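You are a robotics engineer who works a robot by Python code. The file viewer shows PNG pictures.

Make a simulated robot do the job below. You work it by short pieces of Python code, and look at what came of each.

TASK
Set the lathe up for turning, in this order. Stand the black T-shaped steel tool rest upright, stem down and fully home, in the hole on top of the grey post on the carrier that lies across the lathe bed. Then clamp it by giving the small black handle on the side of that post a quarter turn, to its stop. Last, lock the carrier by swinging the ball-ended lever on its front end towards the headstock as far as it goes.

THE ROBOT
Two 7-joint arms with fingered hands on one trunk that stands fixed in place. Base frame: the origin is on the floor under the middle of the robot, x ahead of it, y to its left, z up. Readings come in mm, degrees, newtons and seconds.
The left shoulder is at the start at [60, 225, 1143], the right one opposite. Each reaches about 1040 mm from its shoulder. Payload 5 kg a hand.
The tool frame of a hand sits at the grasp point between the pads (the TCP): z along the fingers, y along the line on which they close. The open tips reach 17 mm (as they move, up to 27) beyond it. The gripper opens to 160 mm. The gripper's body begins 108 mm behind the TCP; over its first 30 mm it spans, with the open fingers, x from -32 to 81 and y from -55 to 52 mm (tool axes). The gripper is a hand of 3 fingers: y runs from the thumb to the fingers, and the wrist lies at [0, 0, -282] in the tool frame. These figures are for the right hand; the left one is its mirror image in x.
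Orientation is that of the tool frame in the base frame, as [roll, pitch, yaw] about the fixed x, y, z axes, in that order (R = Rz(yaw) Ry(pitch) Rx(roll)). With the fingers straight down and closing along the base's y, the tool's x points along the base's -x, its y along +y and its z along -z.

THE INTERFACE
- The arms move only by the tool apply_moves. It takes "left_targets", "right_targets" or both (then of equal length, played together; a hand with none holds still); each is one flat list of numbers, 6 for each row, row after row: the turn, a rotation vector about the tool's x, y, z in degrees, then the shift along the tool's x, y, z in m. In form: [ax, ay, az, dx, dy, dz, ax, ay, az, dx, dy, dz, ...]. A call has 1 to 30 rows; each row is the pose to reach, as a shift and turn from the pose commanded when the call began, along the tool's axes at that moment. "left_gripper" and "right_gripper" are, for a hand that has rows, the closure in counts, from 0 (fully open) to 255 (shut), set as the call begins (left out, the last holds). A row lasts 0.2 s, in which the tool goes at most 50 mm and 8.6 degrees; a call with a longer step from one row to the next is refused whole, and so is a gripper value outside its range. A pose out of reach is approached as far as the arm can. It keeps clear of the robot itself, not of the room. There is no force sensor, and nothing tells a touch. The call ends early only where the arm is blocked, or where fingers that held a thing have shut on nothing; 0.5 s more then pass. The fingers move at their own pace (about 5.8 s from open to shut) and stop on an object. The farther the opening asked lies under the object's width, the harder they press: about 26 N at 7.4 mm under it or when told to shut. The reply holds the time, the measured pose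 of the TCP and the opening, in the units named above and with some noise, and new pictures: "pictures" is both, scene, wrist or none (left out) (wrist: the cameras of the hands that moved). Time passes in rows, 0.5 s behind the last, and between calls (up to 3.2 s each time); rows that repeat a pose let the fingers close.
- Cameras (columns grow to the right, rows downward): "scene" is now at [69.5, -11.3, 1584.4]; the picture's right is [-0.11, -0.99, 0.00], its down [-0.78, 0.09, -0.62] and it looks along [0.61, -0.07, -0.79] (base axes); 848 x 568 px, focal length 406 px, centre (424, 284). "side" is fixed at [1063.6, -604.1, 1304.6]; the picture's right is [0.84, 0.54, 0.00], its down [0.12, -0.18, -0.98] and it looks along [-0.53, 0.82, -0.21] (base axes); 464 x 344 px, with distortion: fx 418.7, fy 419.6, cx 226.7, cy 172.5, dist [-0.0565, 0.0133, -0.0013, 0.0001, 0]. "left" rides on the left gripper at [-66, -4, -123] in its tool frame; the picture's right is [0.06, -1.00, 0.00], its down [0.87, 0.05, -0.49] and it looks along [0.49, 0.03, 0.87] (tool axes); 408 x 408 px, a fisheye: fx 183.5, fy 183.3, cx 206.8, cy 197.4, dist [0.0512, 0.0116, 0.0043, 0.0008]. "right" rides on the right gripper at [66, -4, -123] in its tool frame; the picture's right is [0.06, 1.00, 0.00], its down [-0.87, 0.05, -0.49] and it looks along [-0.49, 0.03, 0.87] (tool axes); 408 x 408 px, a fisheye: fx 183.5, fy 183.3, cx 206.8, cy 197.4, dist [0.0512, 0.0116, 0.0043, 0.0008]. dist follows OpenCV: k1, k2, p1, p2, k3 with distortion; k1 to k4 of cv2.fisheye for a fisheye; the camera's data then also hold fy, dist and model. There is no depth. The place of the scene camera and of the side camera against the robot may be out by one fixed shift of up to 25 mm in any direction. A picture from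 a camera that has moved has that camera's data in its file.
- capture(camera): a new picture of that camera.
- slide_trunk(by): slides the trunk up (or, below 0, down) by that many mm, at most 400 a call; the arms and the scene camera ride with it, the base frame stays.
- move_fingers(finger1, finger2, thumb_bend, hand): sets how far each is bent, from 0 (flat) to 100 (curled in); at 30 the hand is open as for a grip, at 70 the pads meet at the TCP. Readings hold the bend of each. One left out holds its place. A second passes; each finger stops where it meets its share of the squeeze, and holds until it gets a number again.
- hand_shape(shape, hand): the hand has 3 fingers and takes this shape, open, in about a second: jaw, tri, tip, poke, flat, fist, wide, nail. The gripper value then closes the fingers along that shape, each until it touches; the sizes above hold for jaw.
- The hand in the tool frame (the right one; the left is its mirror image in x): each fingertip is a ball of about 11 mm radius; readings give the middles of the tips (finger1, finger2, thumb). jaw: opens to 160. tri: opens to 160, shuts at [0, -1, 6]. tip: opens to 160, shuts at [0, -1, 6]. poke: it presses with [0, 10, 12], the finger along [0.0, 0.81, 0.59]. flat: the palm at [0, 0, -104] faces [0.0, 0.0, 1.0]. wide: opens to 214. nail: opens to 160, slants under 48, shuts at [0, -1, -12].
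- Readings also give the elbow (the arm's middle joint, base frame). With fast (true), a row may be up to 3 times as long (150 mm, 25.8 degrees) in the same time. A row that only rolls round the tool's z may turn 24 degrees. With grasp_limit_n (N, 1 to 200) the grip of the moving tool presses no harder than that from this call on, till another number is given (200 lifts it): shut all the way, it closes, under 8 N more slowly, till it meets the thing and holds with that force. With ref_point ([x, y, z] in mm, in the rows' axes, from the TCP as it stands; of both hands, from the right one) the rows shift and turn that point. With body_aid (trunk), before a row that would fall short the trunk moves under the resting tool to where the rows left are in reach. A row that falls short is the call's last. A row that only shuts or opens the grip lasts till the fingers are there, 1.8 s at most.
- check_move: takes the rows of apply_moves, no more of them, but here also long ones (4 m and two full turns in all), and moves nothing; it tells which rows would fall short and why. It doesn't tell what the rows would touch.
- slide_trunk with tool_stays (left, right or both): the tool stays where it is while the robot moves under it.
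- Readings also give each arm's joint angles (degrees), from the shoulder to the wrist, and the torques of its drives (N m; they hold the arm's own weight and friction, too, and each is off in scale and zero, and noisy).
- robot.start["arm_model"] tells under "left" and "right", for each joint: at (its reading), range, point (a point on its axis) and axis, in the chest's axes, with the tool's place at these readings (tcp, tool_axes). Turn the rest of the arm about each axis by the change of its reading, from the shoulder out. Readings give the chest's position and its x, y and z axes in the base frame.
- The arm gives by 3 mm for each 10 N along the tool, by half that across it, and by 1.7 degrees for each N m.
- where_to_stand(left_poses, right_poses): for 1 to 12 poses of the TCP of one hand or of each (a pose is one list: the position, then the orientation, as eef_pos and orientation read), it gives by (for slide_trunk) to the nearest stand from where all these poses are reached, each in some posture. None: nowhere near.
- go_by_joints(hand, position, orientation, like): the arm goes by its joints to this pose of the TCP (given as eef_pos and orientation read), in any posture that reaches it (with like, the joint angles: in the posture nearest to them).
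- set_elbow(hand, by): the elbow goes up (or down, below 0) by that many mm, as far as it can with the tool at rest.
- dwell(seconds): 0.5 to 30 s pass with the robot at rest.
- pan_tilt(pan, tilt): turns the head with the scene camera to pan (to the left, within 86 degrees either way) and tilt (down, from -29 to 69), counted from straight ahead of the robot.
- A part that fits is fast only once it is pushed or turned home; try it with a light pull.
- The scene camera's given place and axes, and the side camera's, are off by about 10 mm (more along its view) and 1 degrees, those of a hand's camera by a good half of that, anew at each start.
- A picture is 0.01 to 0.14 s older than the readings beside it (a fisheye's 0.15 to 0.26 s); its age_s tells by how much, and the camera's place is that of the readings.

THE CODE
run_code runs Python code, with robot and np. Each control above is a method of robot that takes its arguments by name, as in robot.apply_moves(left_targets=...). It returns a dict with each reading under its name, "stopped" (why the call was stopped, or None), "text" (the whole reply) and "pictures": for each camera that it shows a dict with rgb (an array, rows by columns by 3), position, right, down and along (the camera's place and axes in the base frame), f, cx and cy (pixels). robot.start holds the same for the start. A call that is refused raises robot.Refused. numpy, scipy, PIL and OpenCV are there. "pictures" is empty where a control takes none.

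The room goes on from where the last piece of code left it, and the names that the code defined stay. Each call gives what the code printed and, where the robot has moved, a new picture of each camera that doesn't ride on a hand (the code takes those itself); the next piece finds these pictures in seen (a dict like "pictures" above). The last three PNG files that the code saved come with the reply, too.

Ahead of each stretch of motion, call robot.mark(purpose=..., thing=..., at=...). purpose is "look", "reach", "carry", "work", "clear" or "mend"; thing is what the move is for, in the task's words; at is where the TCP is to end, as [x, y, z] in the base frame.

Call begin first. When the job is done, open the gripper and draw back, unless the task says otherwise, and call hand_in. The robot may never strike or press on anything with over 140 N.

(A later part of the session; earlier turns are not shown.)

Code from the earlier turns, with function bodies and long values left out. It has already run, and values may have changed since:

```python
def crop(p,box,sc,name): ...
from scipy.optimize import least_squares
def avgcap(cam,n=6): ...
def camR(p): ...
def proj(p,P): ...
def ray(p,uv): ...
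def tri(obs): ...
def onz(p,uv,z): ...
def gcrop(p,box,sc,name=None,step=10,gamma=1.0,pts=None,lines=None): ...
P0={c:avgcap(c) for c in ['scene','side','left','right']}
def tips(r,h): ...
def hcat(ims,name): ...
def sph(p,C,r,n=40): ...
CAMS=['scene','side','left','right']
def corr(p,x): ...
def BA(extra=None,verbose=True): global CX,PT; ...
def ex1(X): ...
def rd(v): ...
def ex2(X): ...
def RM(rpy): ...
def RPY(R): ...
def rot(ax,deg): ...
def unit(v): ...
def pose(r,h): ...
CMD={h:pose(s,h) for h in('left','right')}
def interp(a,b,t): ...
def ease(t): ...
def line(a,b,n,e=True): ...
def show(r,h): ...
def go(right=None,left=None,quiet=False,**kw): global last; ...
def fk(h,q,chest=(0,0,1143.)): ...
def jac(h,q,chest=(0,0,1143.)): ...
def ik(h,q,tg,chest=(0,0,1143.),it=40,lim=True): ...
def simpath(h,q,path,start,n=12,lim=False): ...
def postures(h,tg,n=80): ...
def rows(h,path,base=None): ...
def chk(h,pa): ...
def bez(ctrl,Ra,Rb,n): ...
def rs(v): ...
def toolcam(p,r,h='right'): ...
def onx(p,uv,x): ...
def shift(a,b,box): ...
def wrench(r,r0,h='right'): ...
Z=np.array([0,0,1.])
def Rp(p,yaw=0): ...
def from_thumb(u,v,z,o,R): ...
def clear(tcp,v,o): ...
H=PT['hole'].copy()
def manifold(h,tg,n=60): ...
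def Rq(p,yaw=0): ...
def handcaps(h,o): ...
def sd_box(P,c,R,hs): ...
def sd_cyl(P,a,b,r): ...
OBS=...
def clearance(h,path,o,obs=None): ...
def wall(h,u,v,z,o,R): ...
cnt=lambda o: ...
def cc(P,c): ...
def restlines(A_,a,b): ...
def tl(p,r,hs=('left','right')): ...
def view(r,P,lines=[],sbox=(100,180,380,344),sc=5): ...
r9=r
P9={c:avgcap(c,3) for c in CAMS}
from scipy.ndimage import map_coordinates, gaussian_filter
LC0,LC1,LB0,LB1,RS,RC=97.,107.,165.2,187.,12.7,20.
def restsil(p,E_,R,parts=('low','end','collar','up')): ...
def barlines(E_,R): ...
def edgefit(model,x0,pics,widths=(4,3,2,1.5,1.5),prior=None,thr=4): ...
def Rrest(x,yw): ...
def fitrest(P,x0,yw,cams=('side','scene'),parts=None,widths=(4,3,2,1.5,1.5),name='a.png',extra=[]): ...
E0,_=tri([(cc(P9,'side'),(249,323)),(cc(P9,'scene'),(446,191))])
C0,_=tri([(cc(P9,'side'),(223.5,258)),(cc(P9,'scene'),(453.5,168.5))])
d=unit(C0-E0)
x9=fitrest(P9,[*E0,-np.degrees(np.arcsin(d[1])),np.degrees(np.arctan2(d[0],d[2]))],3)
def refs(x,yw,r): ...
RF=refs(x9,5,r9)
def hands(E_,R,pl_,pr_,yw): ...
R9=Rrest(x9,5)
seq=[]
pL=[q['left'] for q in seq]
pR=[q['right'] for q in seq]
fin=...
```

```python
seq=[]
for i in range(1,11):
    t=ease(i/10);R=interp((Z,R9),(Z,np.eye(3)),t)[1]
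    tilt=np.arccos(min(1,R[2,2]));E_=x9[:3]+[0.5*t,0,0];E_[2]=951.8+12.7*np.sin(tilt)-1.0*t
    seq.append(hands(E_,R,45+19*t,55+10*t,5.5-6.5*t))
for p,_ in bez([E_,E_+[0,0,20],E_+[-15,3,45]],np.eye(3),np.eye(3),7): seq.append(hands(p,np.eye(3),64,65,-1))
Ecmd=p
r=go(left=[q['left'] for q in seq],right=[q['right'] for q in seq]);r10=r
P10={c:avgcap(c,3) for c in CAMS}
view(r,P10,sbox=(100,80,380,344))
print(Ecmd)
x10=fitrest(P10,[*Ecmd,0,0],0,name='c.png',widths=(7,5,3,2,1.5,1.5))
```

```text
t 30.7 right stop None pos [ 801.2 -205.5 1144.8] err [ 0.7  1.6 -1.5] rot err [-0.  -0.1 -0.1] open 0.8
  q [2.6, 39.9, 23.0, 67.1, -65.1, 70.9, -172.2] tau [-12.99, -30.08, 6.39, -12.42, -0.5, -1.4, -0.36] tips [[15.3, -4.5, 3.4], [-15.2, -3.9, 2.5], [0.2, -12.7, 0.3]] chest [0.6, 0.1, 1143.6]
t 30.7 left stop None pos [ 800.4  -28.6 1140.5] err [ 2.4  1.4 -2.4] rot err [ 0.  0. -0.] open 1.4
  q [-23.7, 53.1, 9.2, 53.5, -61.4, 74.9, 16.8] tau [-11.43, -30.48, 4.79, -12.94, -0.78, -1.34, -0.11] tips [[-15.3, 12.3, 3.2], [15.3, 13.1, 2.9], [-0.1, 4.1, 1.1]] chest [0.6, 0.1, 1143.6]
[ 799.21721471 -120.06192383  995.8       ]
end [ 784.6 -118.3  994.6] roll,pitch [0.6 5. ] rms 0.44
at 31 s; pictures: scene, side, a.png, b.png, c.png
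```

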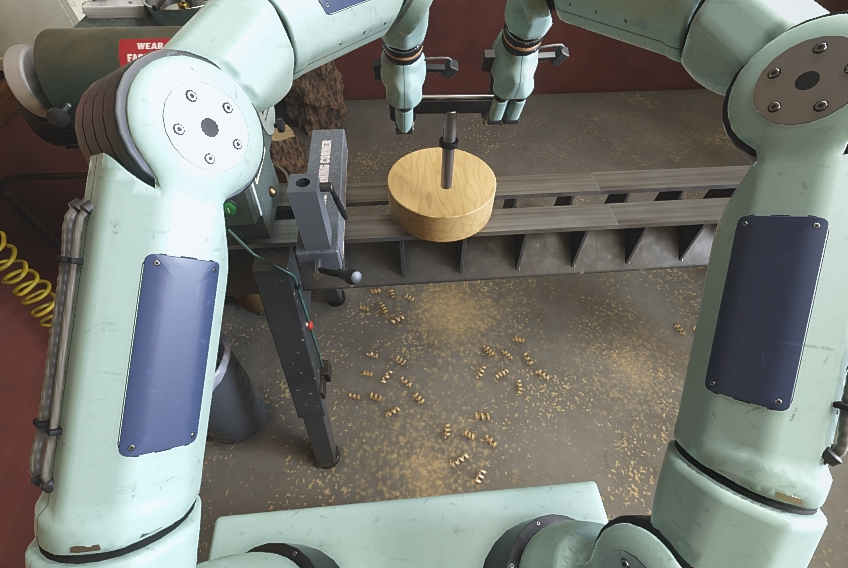

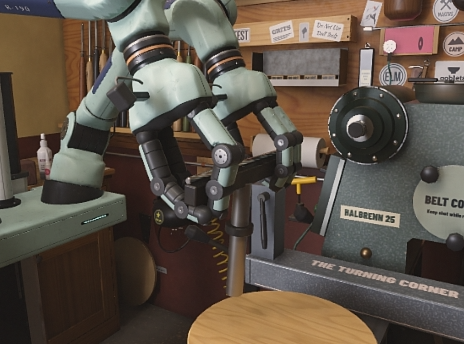

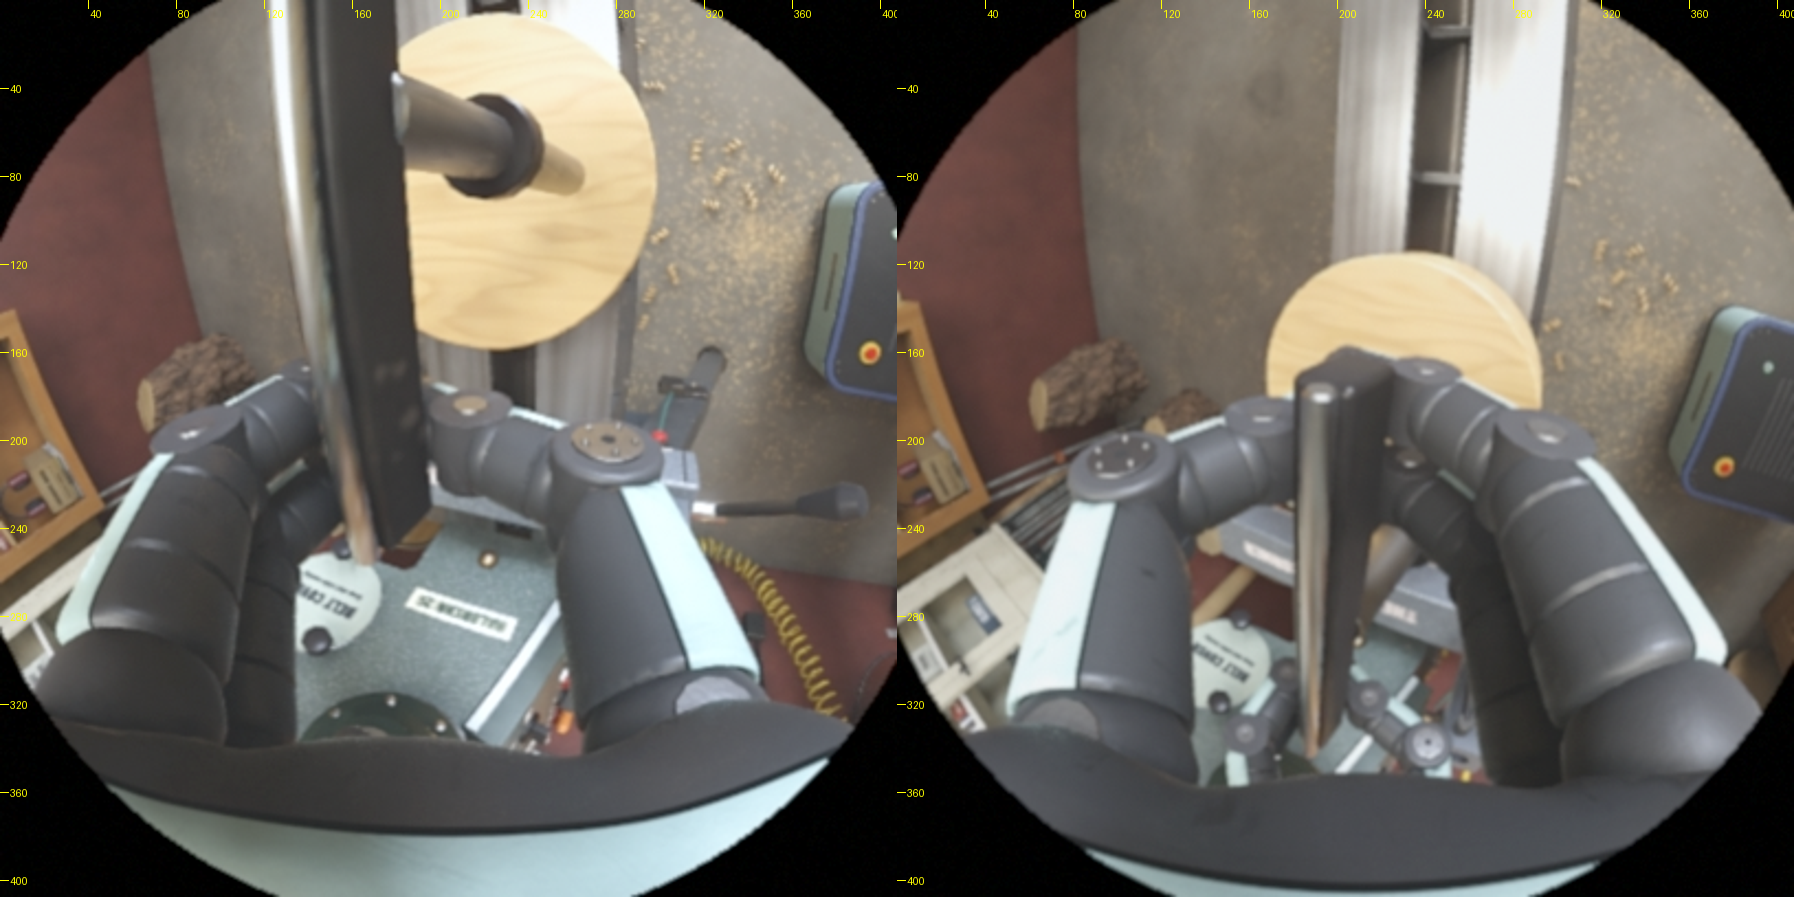

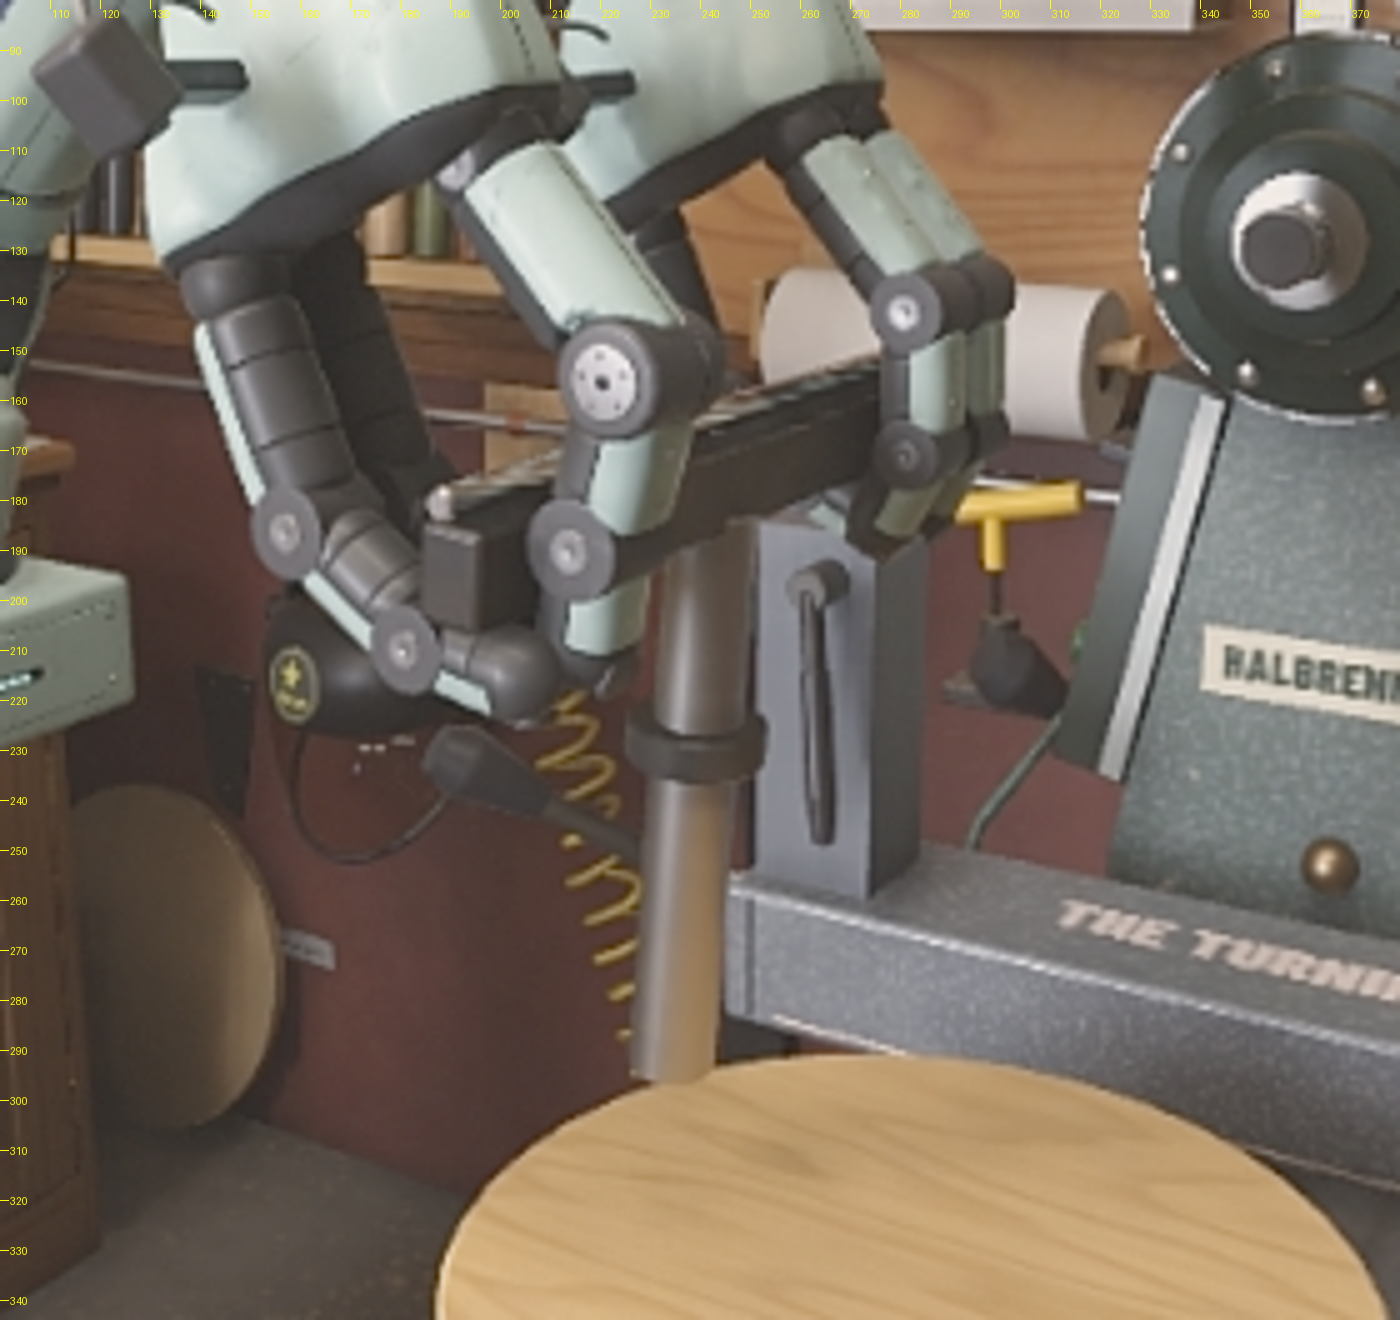

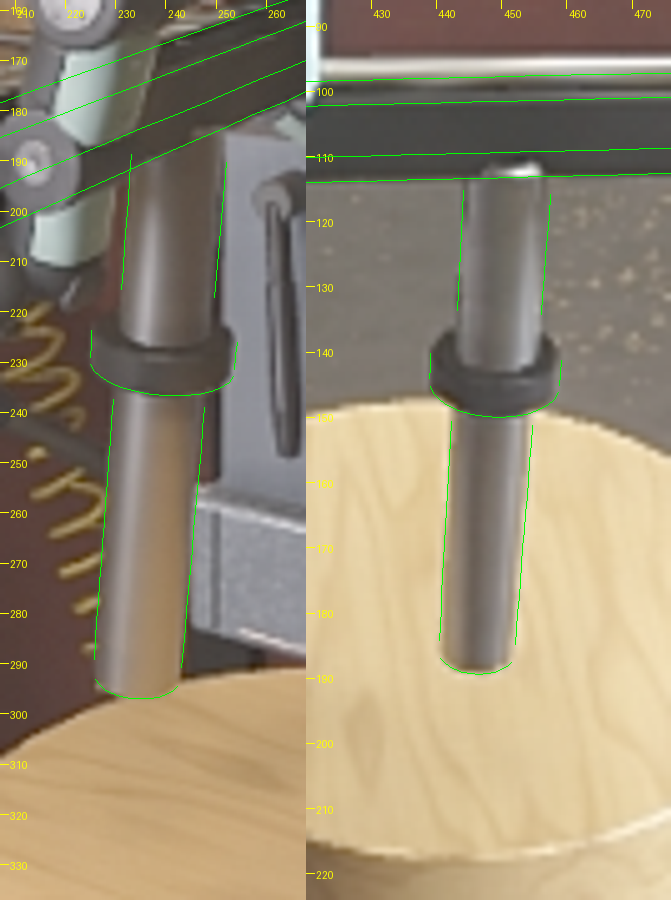

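```python
RS,RC=12.5,19.6
RF=refs(x10,0,r10);print(RF)
R10=Rrest(x10,0);seq=[]
cp=bez([x10[:3],x10[:3]+[-25,10,110],[700,30,1135],[699.3,150,1125],[699.3,162,1106]],R10,np.eye(3),24)
for i,(p,R) in enumerate(cp):
    t=ease((i+1)/24);seq.append(hands(p,R,64-5*t,65-5*t,-1+t))
print(np.array([p for p,_ in cp]).round()[::2])
for k in('bar','rod','stem','collar'): OBS.pop(k,None)
OBS['head']=lambda P:sd_box(P,np.array([950,485,1000]),np.eye(3),np.array([200,200,140]));OBS['cyl']=lambda P:sd_cyl(P,[861,262,1206],[861,600,1206],88)
clearance('left',[q['left'] for q in seq],0);clearance('right',[q['right'] for q in seq],0)
r=go(left=[q['left'] for q in seq],right=[q['right'] for q in seq]);r11=r
P11={c:avgcap(c,4) for c in CAMS}
view(r,P11,sbox=(140,20,380,230),sc=5)
tcirc=np.linspace(0,2*np.pi,40)
holeL=[H+13.2*np.c_[np.cos(tcirc),np.sin(tcirc),0*tcirc]]
x11=fitrest(P11,[699.3,162,1106,0,0],0,name='c.png',widths=(5,3,2,1.5,1.5),extra=holeL)
```

```text
{'left': (np.float64(90.1440021539775), array([-9.20513265e-15,  1.11886198e+01, -1.92849492e+01])), 'right': (np.float64(-86.98186730541451), array([-2.16309286e-14, -6.17731795e+00, -1.57659721e+01]))}
[[ 784. -118.  997.]
 [ 780. -115. 1013.]
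 [ 771. -105. 1038.]
 [ 758.  -83. 1066.]
 [ 742.  -47. 1091.]
 [ 727.   -0. 1109.]
 [ 714.   49. 1118.]
 [ 706.   94. 1121.]
 [ 701.  128. 1118.]
 [ 700.  149. 1114.]
 [ 699.  159. 1109.]
 [ 699.  162. 1106.]]
left {'cyl': (59.2, 23)}
right {}
t 35.7 right stop None pos [ 701.4   76.  1257. ] err [-0.4  1.  -2.5] rot err [-0.1  0.1 -0.1] open 0.6
  q [-24.0, 43.6, 30.1, 62.7, -83.9, 90.7, -152.9] tau [-11.89, -28.71, 6.71, -10.95, -1.1, -1.79, -0.27] tips [[15.3, -4.5, 3.4], [-15.2, -3.9, 2.5], [0.2, -12.7, 0.3]] chest [0.6, 0.4, 1143.4]
t 35.7 left stop None pos [ 701.   254.1 1252.2] err [ 1.4  2.  -1.7] rot err [-0.1 -0.   0.1] open 1.5
  q [-3.1, 16.3, 10.0, 85.9, -49.8, 62.8, 3.5] tau [-9.02, -20.36, 7.04, -13.6, -0.19, -1.65, -0.08] tips [[-15.3, 12.3, 3.2], [15.3, 13.1, 2.9], [-0.1, 4.1, 1.1]] chest [0.6, 0.4, 1143.4]
end [ 694.2  164.3 1105.2] roll,pitch [0.7 1.5] rms 0.33
at 36 s; pictures: scene, side, a.png, b.png, c.png
```

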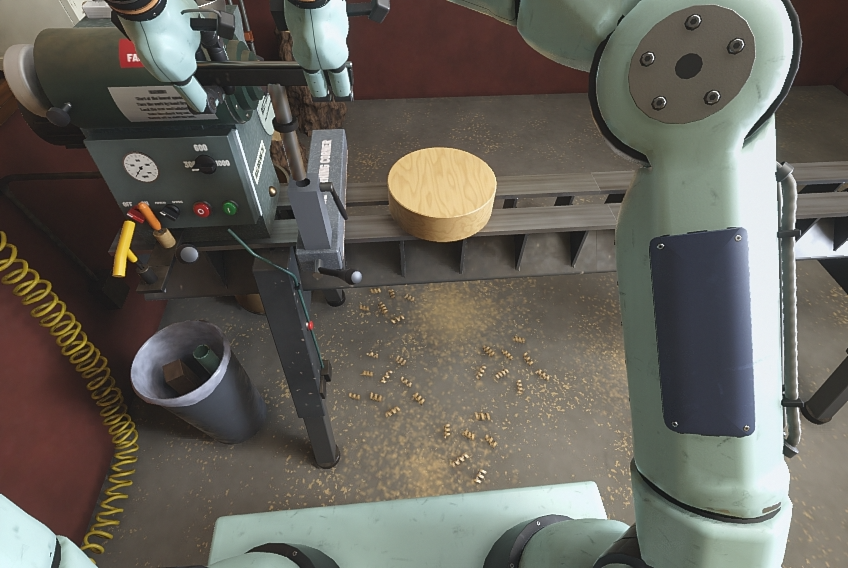

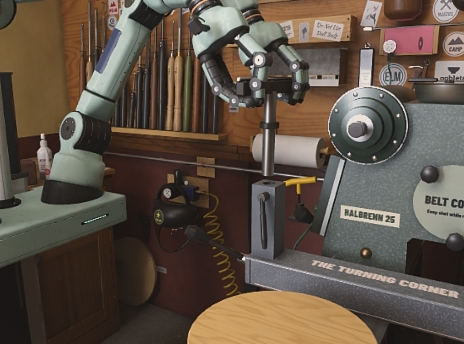

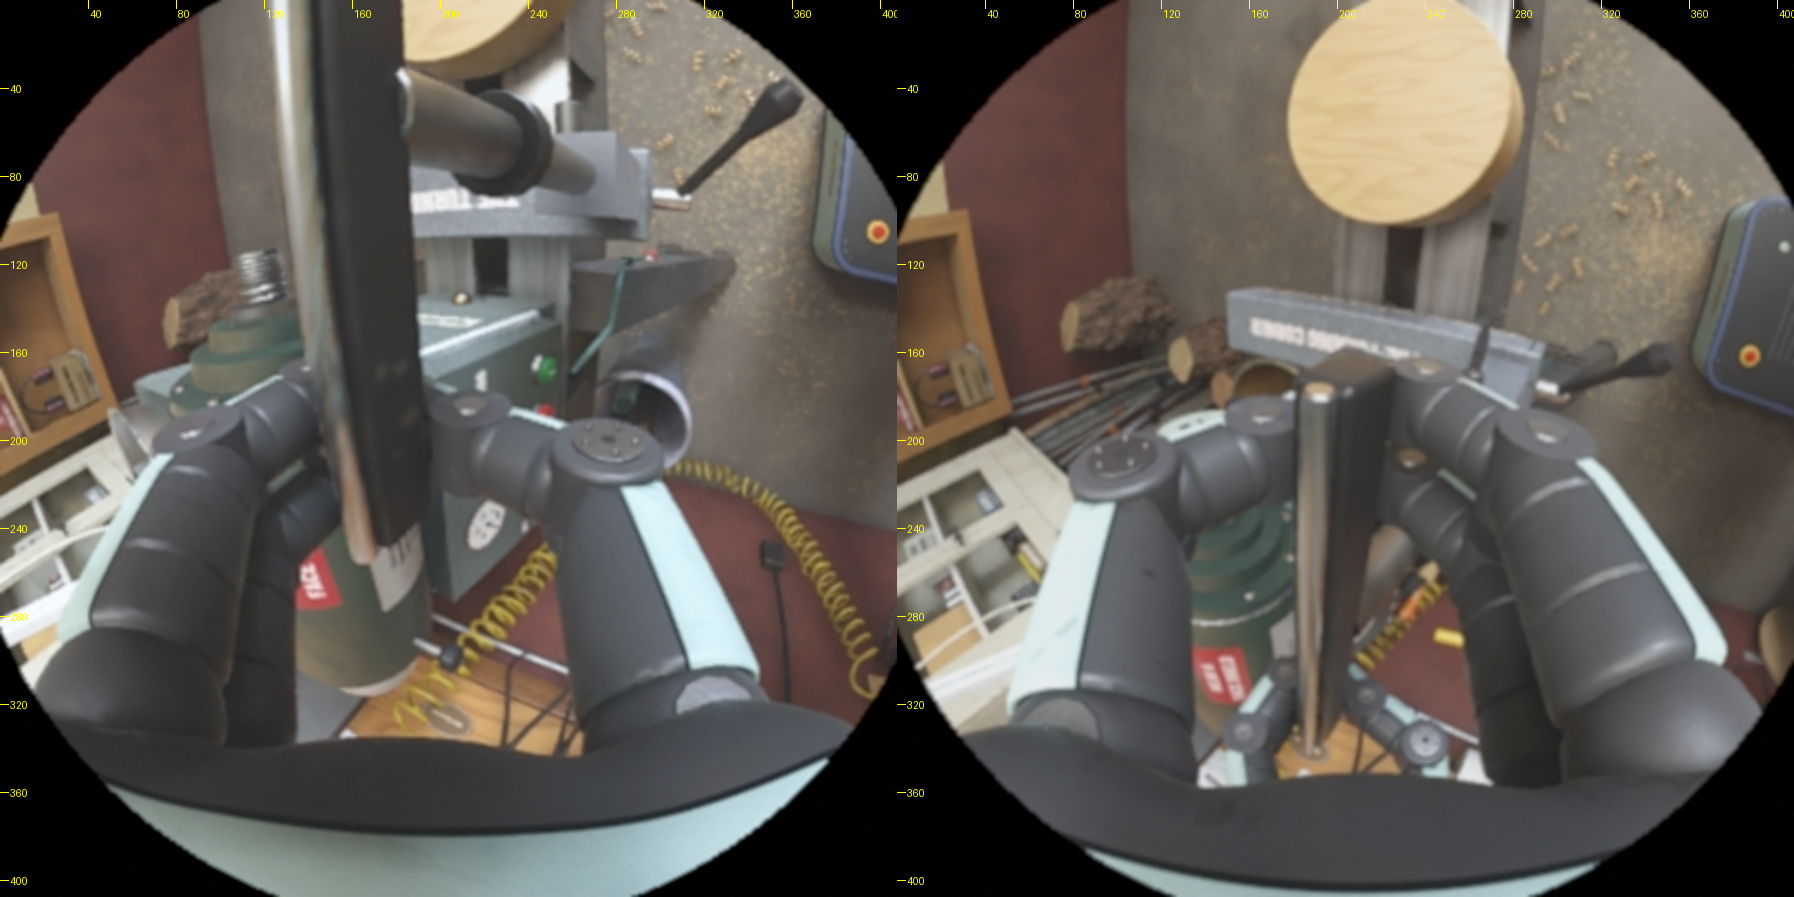

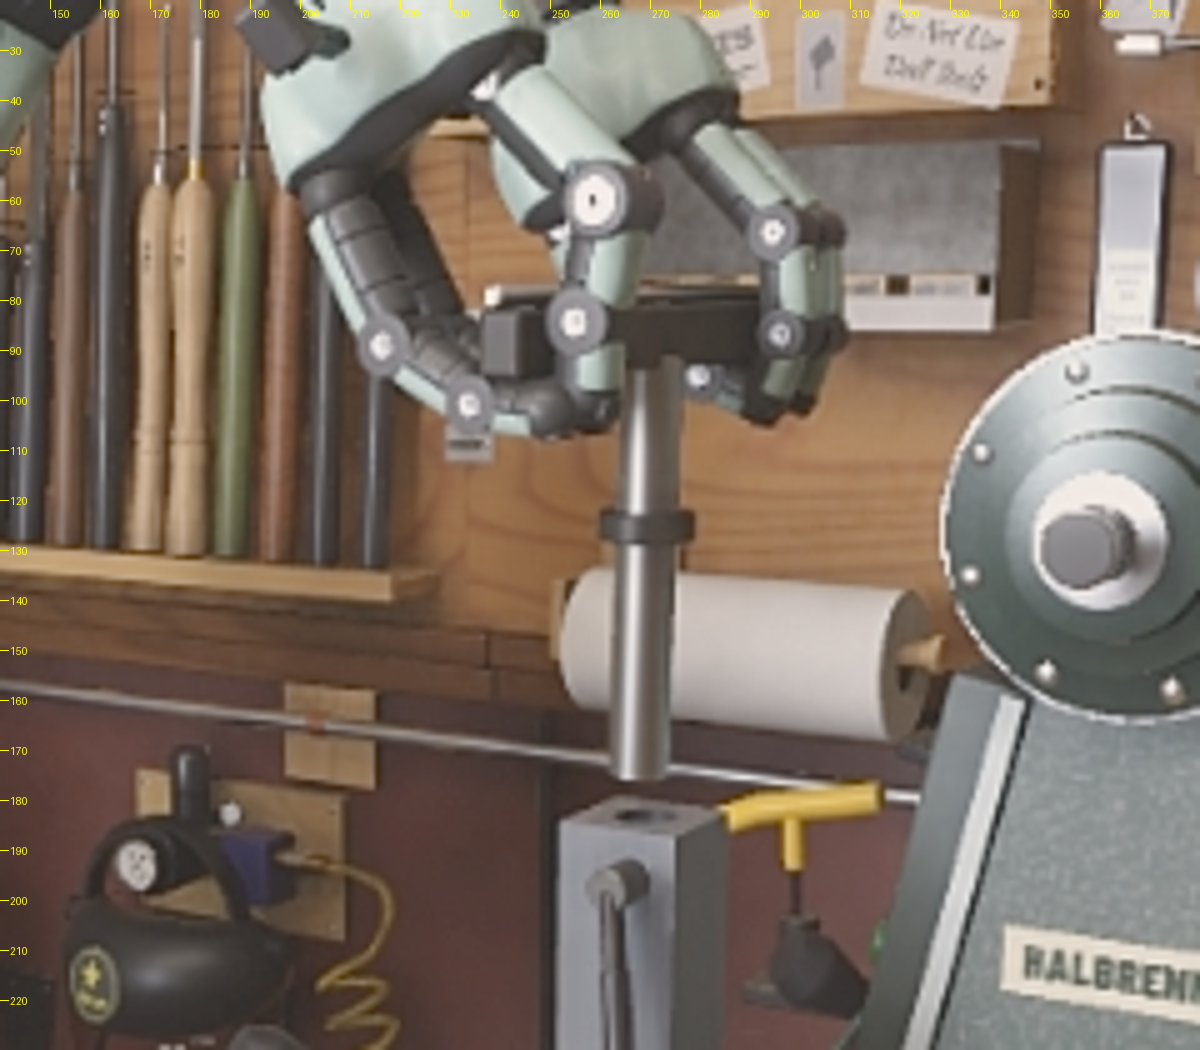

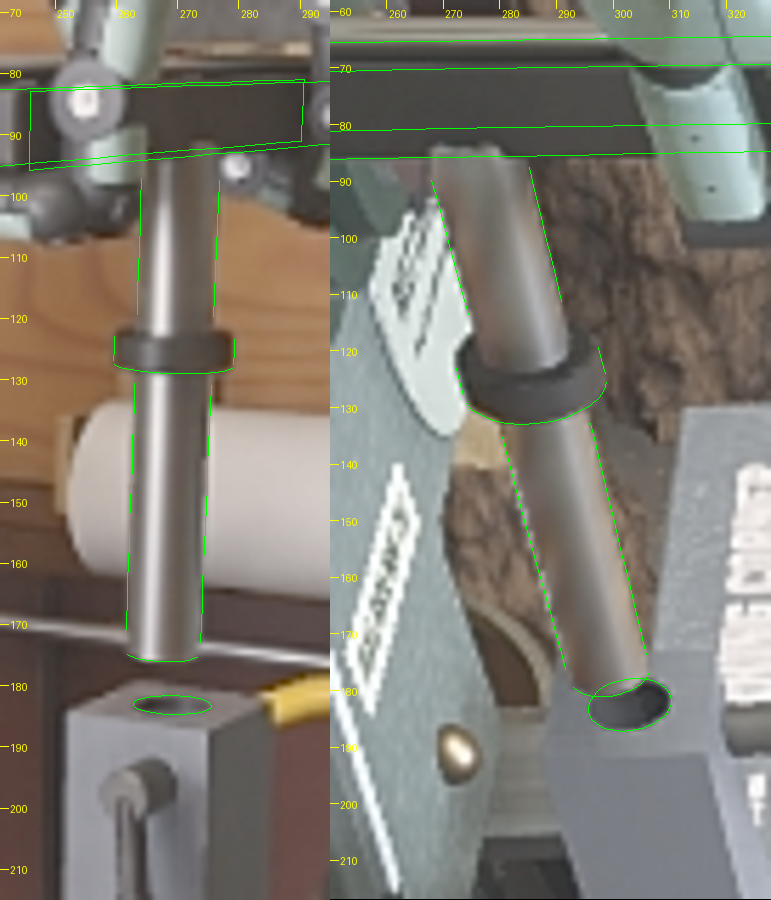

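```python
def circ(c,r,t0=0,t1=2*np.pi,n=30):
    t=np.linspace(t0,t1,n);return np.array(c)+r*np.c_[np.cos(t),np.sin(t),0*t]
def seg(a,b,n=10): return np.linspace(np.array(a,float),np.array(b,float),n)
def postmodel(v,cam,full=True):
    c=v[:3];w=v[4];L=[]
    if cam=='side':
        L=[circ(c,v[3]),seg(c+[-w,-w,-4],c+[-w,-w,-60]),seg(c+[w,-w,-4],c+[w,-w,-60]),seg(c+[w,w,-12],c+[w,w,-60]),seg(c+[-w,-w+5,0],c+[-w,w-5,0]),seg(c+[-w+5,w,0],c+[w-10,w,0])]
    elif cam=='scene':
        L=[circ(c,v[3]) if full else circ(c,v[3],np.radians(120),np.radians(330)),seg(c+[-w+4,w,0],c+[w-4,w,0]),seg(c+[-w,-w+4,0],c+[-w,w-4,0]),seg(c+[-w,-w,-4],c+[-w,-w,-60]),seg(c+[-w,w,-4],c+[-w,w,-60])]
    return L
for P,full in((P0,True),(P11,False)):
    pics=[cc(P,'side'),cc(P,'scene')]
    hv,e=edgefit(lambda v,i:postmodel(v,['side','scene'][i],full),[*H,13.2,26],pics,(1.5,1.2,1,1));print(hv.round(2),e)
Hh=hv[:3]
# stem radius too
pics=[cc(P11,'side'),cc(P11,'scene')]
def m2(v,i):
    global RS,RC
    RS,RC=v[5],v[6];return restsil(pics[i],v[:3],Rrest(v,0))
xx,e=edgefit(m2,[*x11,12.5,19.6],pics,(1.5,1.2,1));print(xx.round(2),e);RS,RC=xx[5:7]
sq=[np.vstack([seg(Hh+26*np.array([a,b,0]),Hh+26*np.array([c_,d_,0])) for (a,b),(c_,d_) in zip([(-1,-1),(-1,1),(1,1),(1,-1)],[(-1,1),(1,1),(1,-1),(-1,-1)])])]
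p=cc(P11,'left')
hcat([gcrop(p,(220,35,310,115),9,gamma=.65),gcrop(p,(220,35,310,115),9,gamma=.65,lines=sq+[circ(Hh,13.2)]+restsil(p,xx[:3],Rrest(xx,0)))],'a.png')
```

```text
[ 699.38  161.94 1088.13   12.76   26.11] 0.12892284178943342
[ 699.3   161.95 1088.09   12.83   26.1 ] 0.13256287906612318
[6.94090e+02 1.64220e+02 1.10506e+03 7.20000e-01 1.63000e+00 1.23000e+01
 1.94800e+01] 0.2654417735096277
at 36 s; pictures: a.png
```

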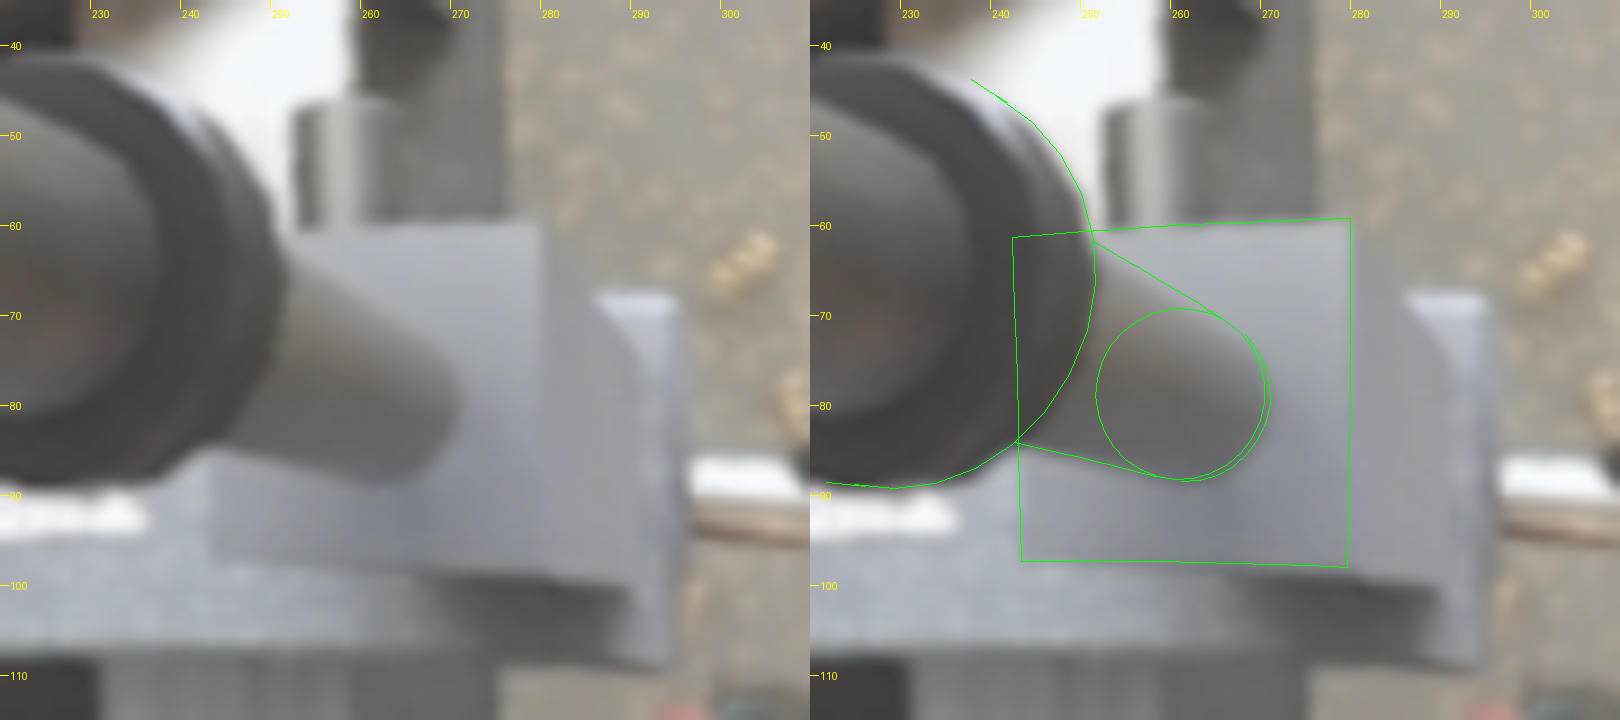

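```python
def rigid(E_from,R_from,E_to,R_to,n,e=True):
    out={'left':[],'right':[]}
    for p,R in line((np.array(E_from,float),R_from),(np.array(E_to,float),R_to),n,e):
        D=R@R_from.T
        for h in out: out[h].append((p+D@(CMD[h][0]-E_from),D@CMD[h][1]))
    return out
r=go(**rigid(xx[:3],Rrest(xx,0),Hh+[0,0.4,4],np.eye(3),6));r12=r
P12={c:avgcap(c,4) for c in CAMS}
holeL=[circ(Hh,13)]
x12=fitrest(P12,[*(Hh+[0,0,4]),0,0],0,name='c.png',widths=(3,2,1.5,1.2,1),extra=holeL);print((x12[:3]-Hh).round(2))
p=cc(P12,'left')
hcat([gcrop(p,(220,35,310,115),9,gamma=.65),gcrop(p,(220,35,310,115),9,gamma=.65,lines=sq+holeL+restsil(p,x12[:3],Rrest(x12,0)))],'a.png')
hcat([gcrop(P12['side'],(245,160,295,205),14,gamma=.65),gcrop(P12['scene'],(278,155,328,200),14,gamma=.65)],'b.png')
```

```text
t 37.4 right stop None pos [ 704.    75.8 1245.6] err [ 1.4  0.7 -2.2] rot err [ 0.12  0.23 -0.2 ] open 0.6
  q [-23.3, 43.0, 30.1, 66.3, -84.6, 87.7, -149.3] tau [-11.83, -28.39, 6.44, -11.96, -1.33, -1.59, -0.31] tips [[15.3, -4.5, 3.4], [-15.2, -3.9, 2.5], [0.2, -12.7, 0.3]] chest [0.5, 0.4, 1143.4]
t 37.4 left stop None pos [ 701.7  252.7 1238.1] err [ 1.1  0.6 -1.8] rot err [ 0.12  0.13 -0.  ] open 1.6
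  q [-2.2, 15.7, 9.8, 89.4, -49.0, 57.4, 6.4] tau [-8.51, -20.58, 6.61, -13.52, -0.4, -1.69, -0.05] tips [[-15.3, 12.3, 3.2], [15.3, 13.1, 2.9], [-0.1, 4.1, 1.1]] chest [0.5, 0.4, 1143.4]
end [ 698.8  160.7 1092.1] roll,pitch [-0.2  0. ] rms 0.21
[-0.53 -1.22  4.06]
at 37 s; pictures: scene, side, c.png, a.png, b.png
```

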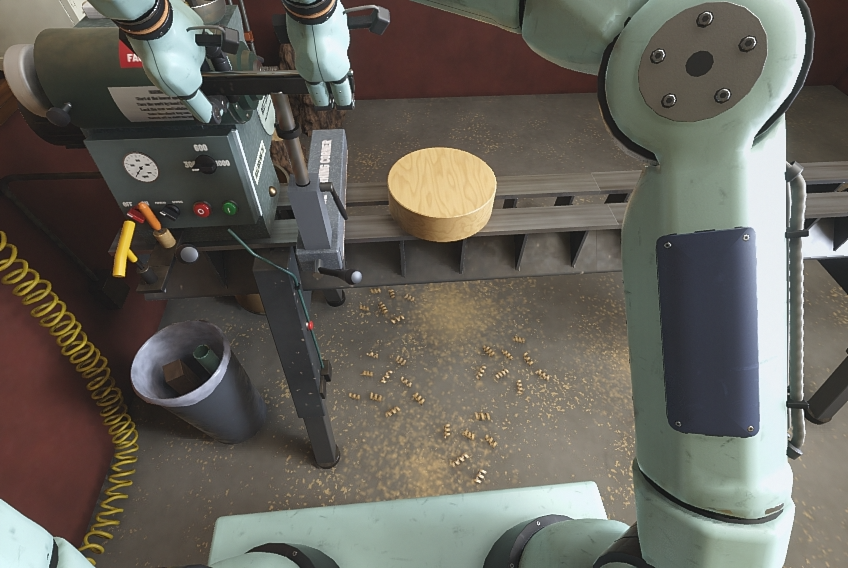

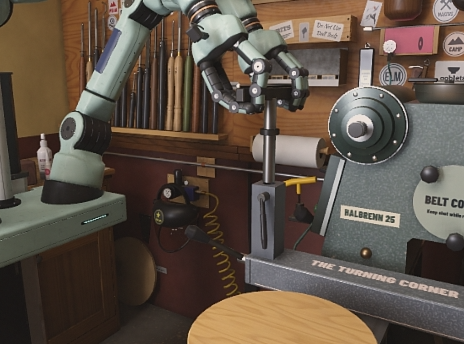

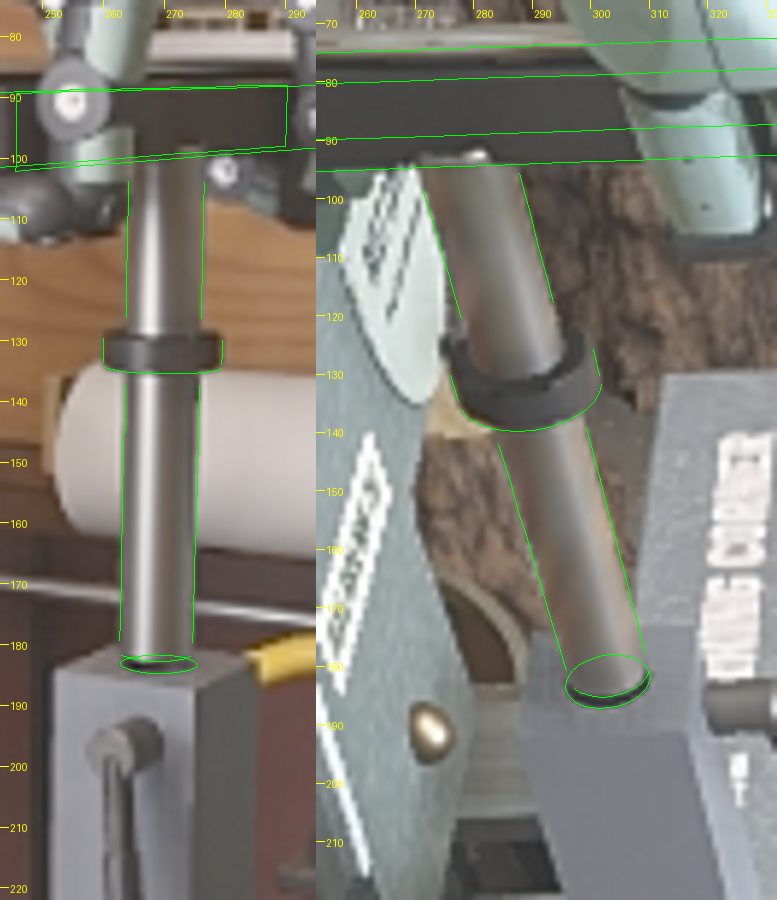

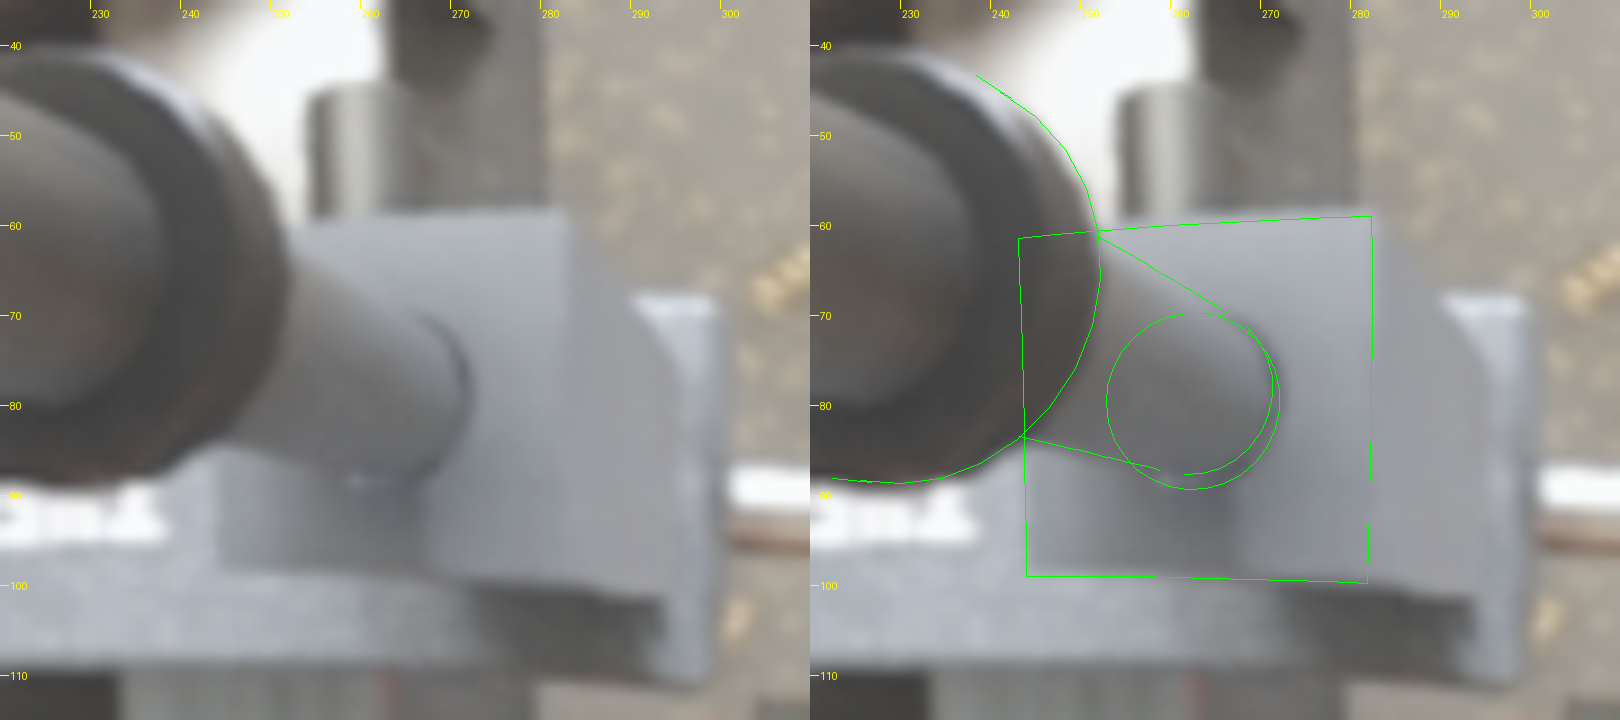

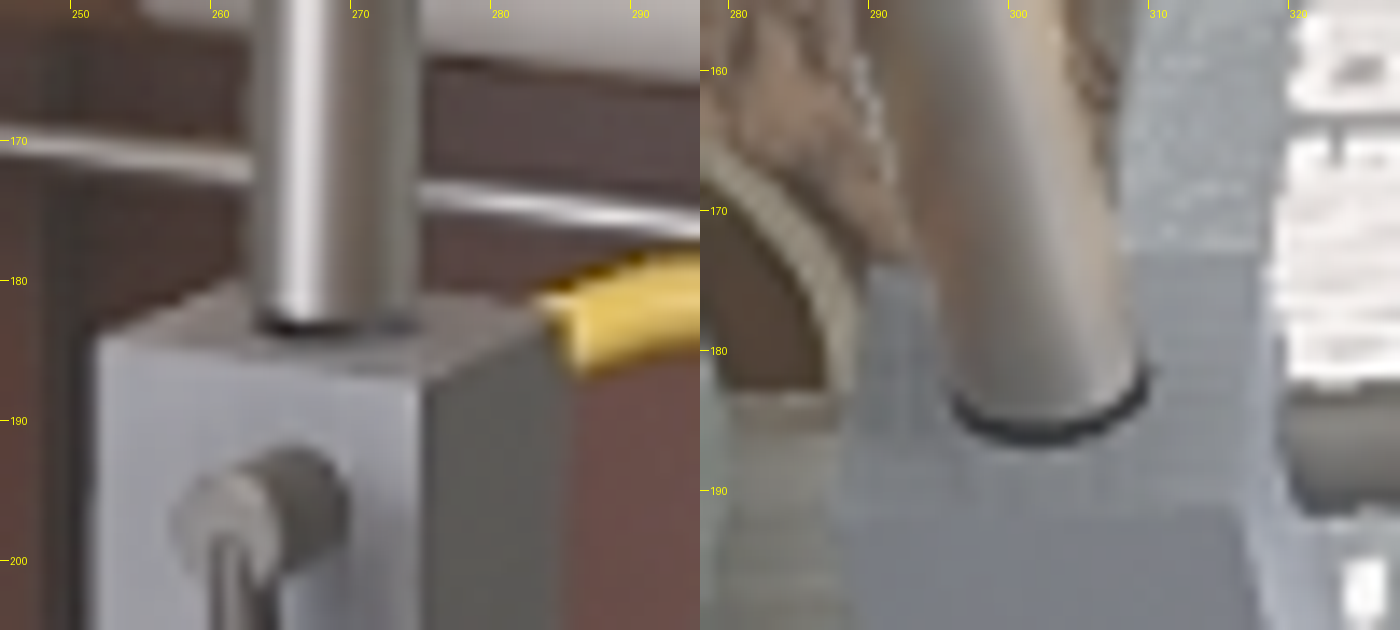

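```python
def lockpost(p,cam):
    def mod(v):
        R=camR(p);off=R[:,0]*v[0]+R[:,1]*v[1]
        if cam in('side','scene'): L=postmodel(np.r_[Hh,12.8,26.1],cam)[1:];L=L[:3] if cam=='side' else L
        else: L=[seg(Hh+[-23,-26,0],Hh+[2,-26,0]),seg(Hh+[-26,-23,0],Hh+[-26,5,0]),seg(Hh+[-23,26,0],Hh+[23,26,0]),seg(Hh+[26,10,0],Hh+[26,24,0])]
        if cam=='side': L=L+[seg(Hh+[-23,-26.1,0],Hh+[23,-26.1,0])]
        return [l+off for l in L]
    v,e=edgefit(lambda v,i:mod(v),[0,0],[p],(1.5,1.2,1),thr=2.5)
    q=dict(p);R=camR(p);q['position']=p['position']-R[:,0]*v[0]-R[:,1]*v[1];print(cam,v.round(2),round(e,2));return q
P12={c:avgcap(c,10) for c in ('side','scene','left')}
pics=[lockpost(cc(P12,c),c) for c in('side','scene','left')]
for sel,parts in [((0,1),('low','up','collar')),((0,1),('low','up','collar','end')),((0,1,2),('low','up','collar')),((0,2),('low','up','collar'))]:
    pp=[pics[i] for i in sel]
    x,e=edgefit(lambda v,i:restsil(pp[i],v[:3],Rrest(v,0),parts),x12,pp,(1.5,1.2,1));print(sel,(x[:3]-Hh).round(2),x[3:].round(2),round(e,2))
```

```text
side [-0.03 -0.29] 0.15
scene [-0.05 -0.02] 0.15
left [ 0.26 -0.86] 0.23
(0, 1) [-0.63 -1.45  3.86] [-0.34  0.2 ] 0.22
(0, 1) [-0.47 -1.29  3.91] [-0.26  0.1 ] 0.23
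(0, 1, 2) [-0.87 -0.04  3.54] [-0.04  0.47] 0.37
(0, 2) [-1.67  0.85  3.9 ] [0.17 0.67] 0.27
at 37 s; pictures: none, as the robot has not moved
```

```python
def shiftpath(ds): return {h:[(CMD[h][0]+np.array(d,float),CMD[h][1]) for d in ds] for h in('left','right')}
r=go(**shiftpath([(.4,.7,-.6),(.55,1.1,-1.5),(.55,1.1,-2.7),(.55,1.1,-4.2),(.55,1.1,-6),(.55,1.1,-8),(.55,1.1,-10)]));r13=r
P13={c:avgcap(c,4) for c in CAMS}
x13=fitrest(P13,[*(Hh+[0,0,-3]),0,0],0,name='c.png',parts=[('low','up','collar')]*2,widths=(3,2,1.5,1.2,1),extra=holeL);print((x13[:3]-Hh).round(2))
hcat([gcrop(P13['side'],(245,160,295,205),10,gamma=.65),gcrop(P13['scene'],(278,155,328,200),10,gamma=.65),gcrop(P13['left'],(240,55,290,100),10,gamma=.65)],'b.png')
```

```text
t 39.4 right stop None pos [ 703.9   77.  1238. ] err [0.7 0.8 0.2] rot err [ 0.12  0.23 -0.2 ] open 0.6
  q [-23.2, 43.4, 30.0, 67.0, -84.6, 86.8, -148.2] tau [-9.77, -23.73, 4.88, -8.78, -0.61, -0.69, -0.27] tips [[15.3, -4.5, 3.4], [-15.2, -3.9, 2.5], [0.2, -12.7, 0.3]] chest [1.1, 0.0, 1143.4]
t 39.4 left stop None pos [ 700.2  253.8 1229.4] err [-1.   0.6 -0.5] rot err [ 0.22  0.13 -0.  ] open 3.3
  q [-2.0, 16.0, 9.5, 90.4, -49.0, 55.9, 7.3] tau [-6.01, -17.02, 4.71, -10.38, -0.26, -0.91, -0.01] tips [[-15.3, 12.3, 3.2], [15.3, 13.1, 2.9], [0.3, 4.0, -0.3]] chest [1.1, 0.0, 1143.4]
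end [ 698.6  161.9 1088.5] roll,pitch [-0.   0.1] rms 0.29
[-0.66 -0.06  0.43]
at 39 s; pictures: scene, side, c.png, b.png
```

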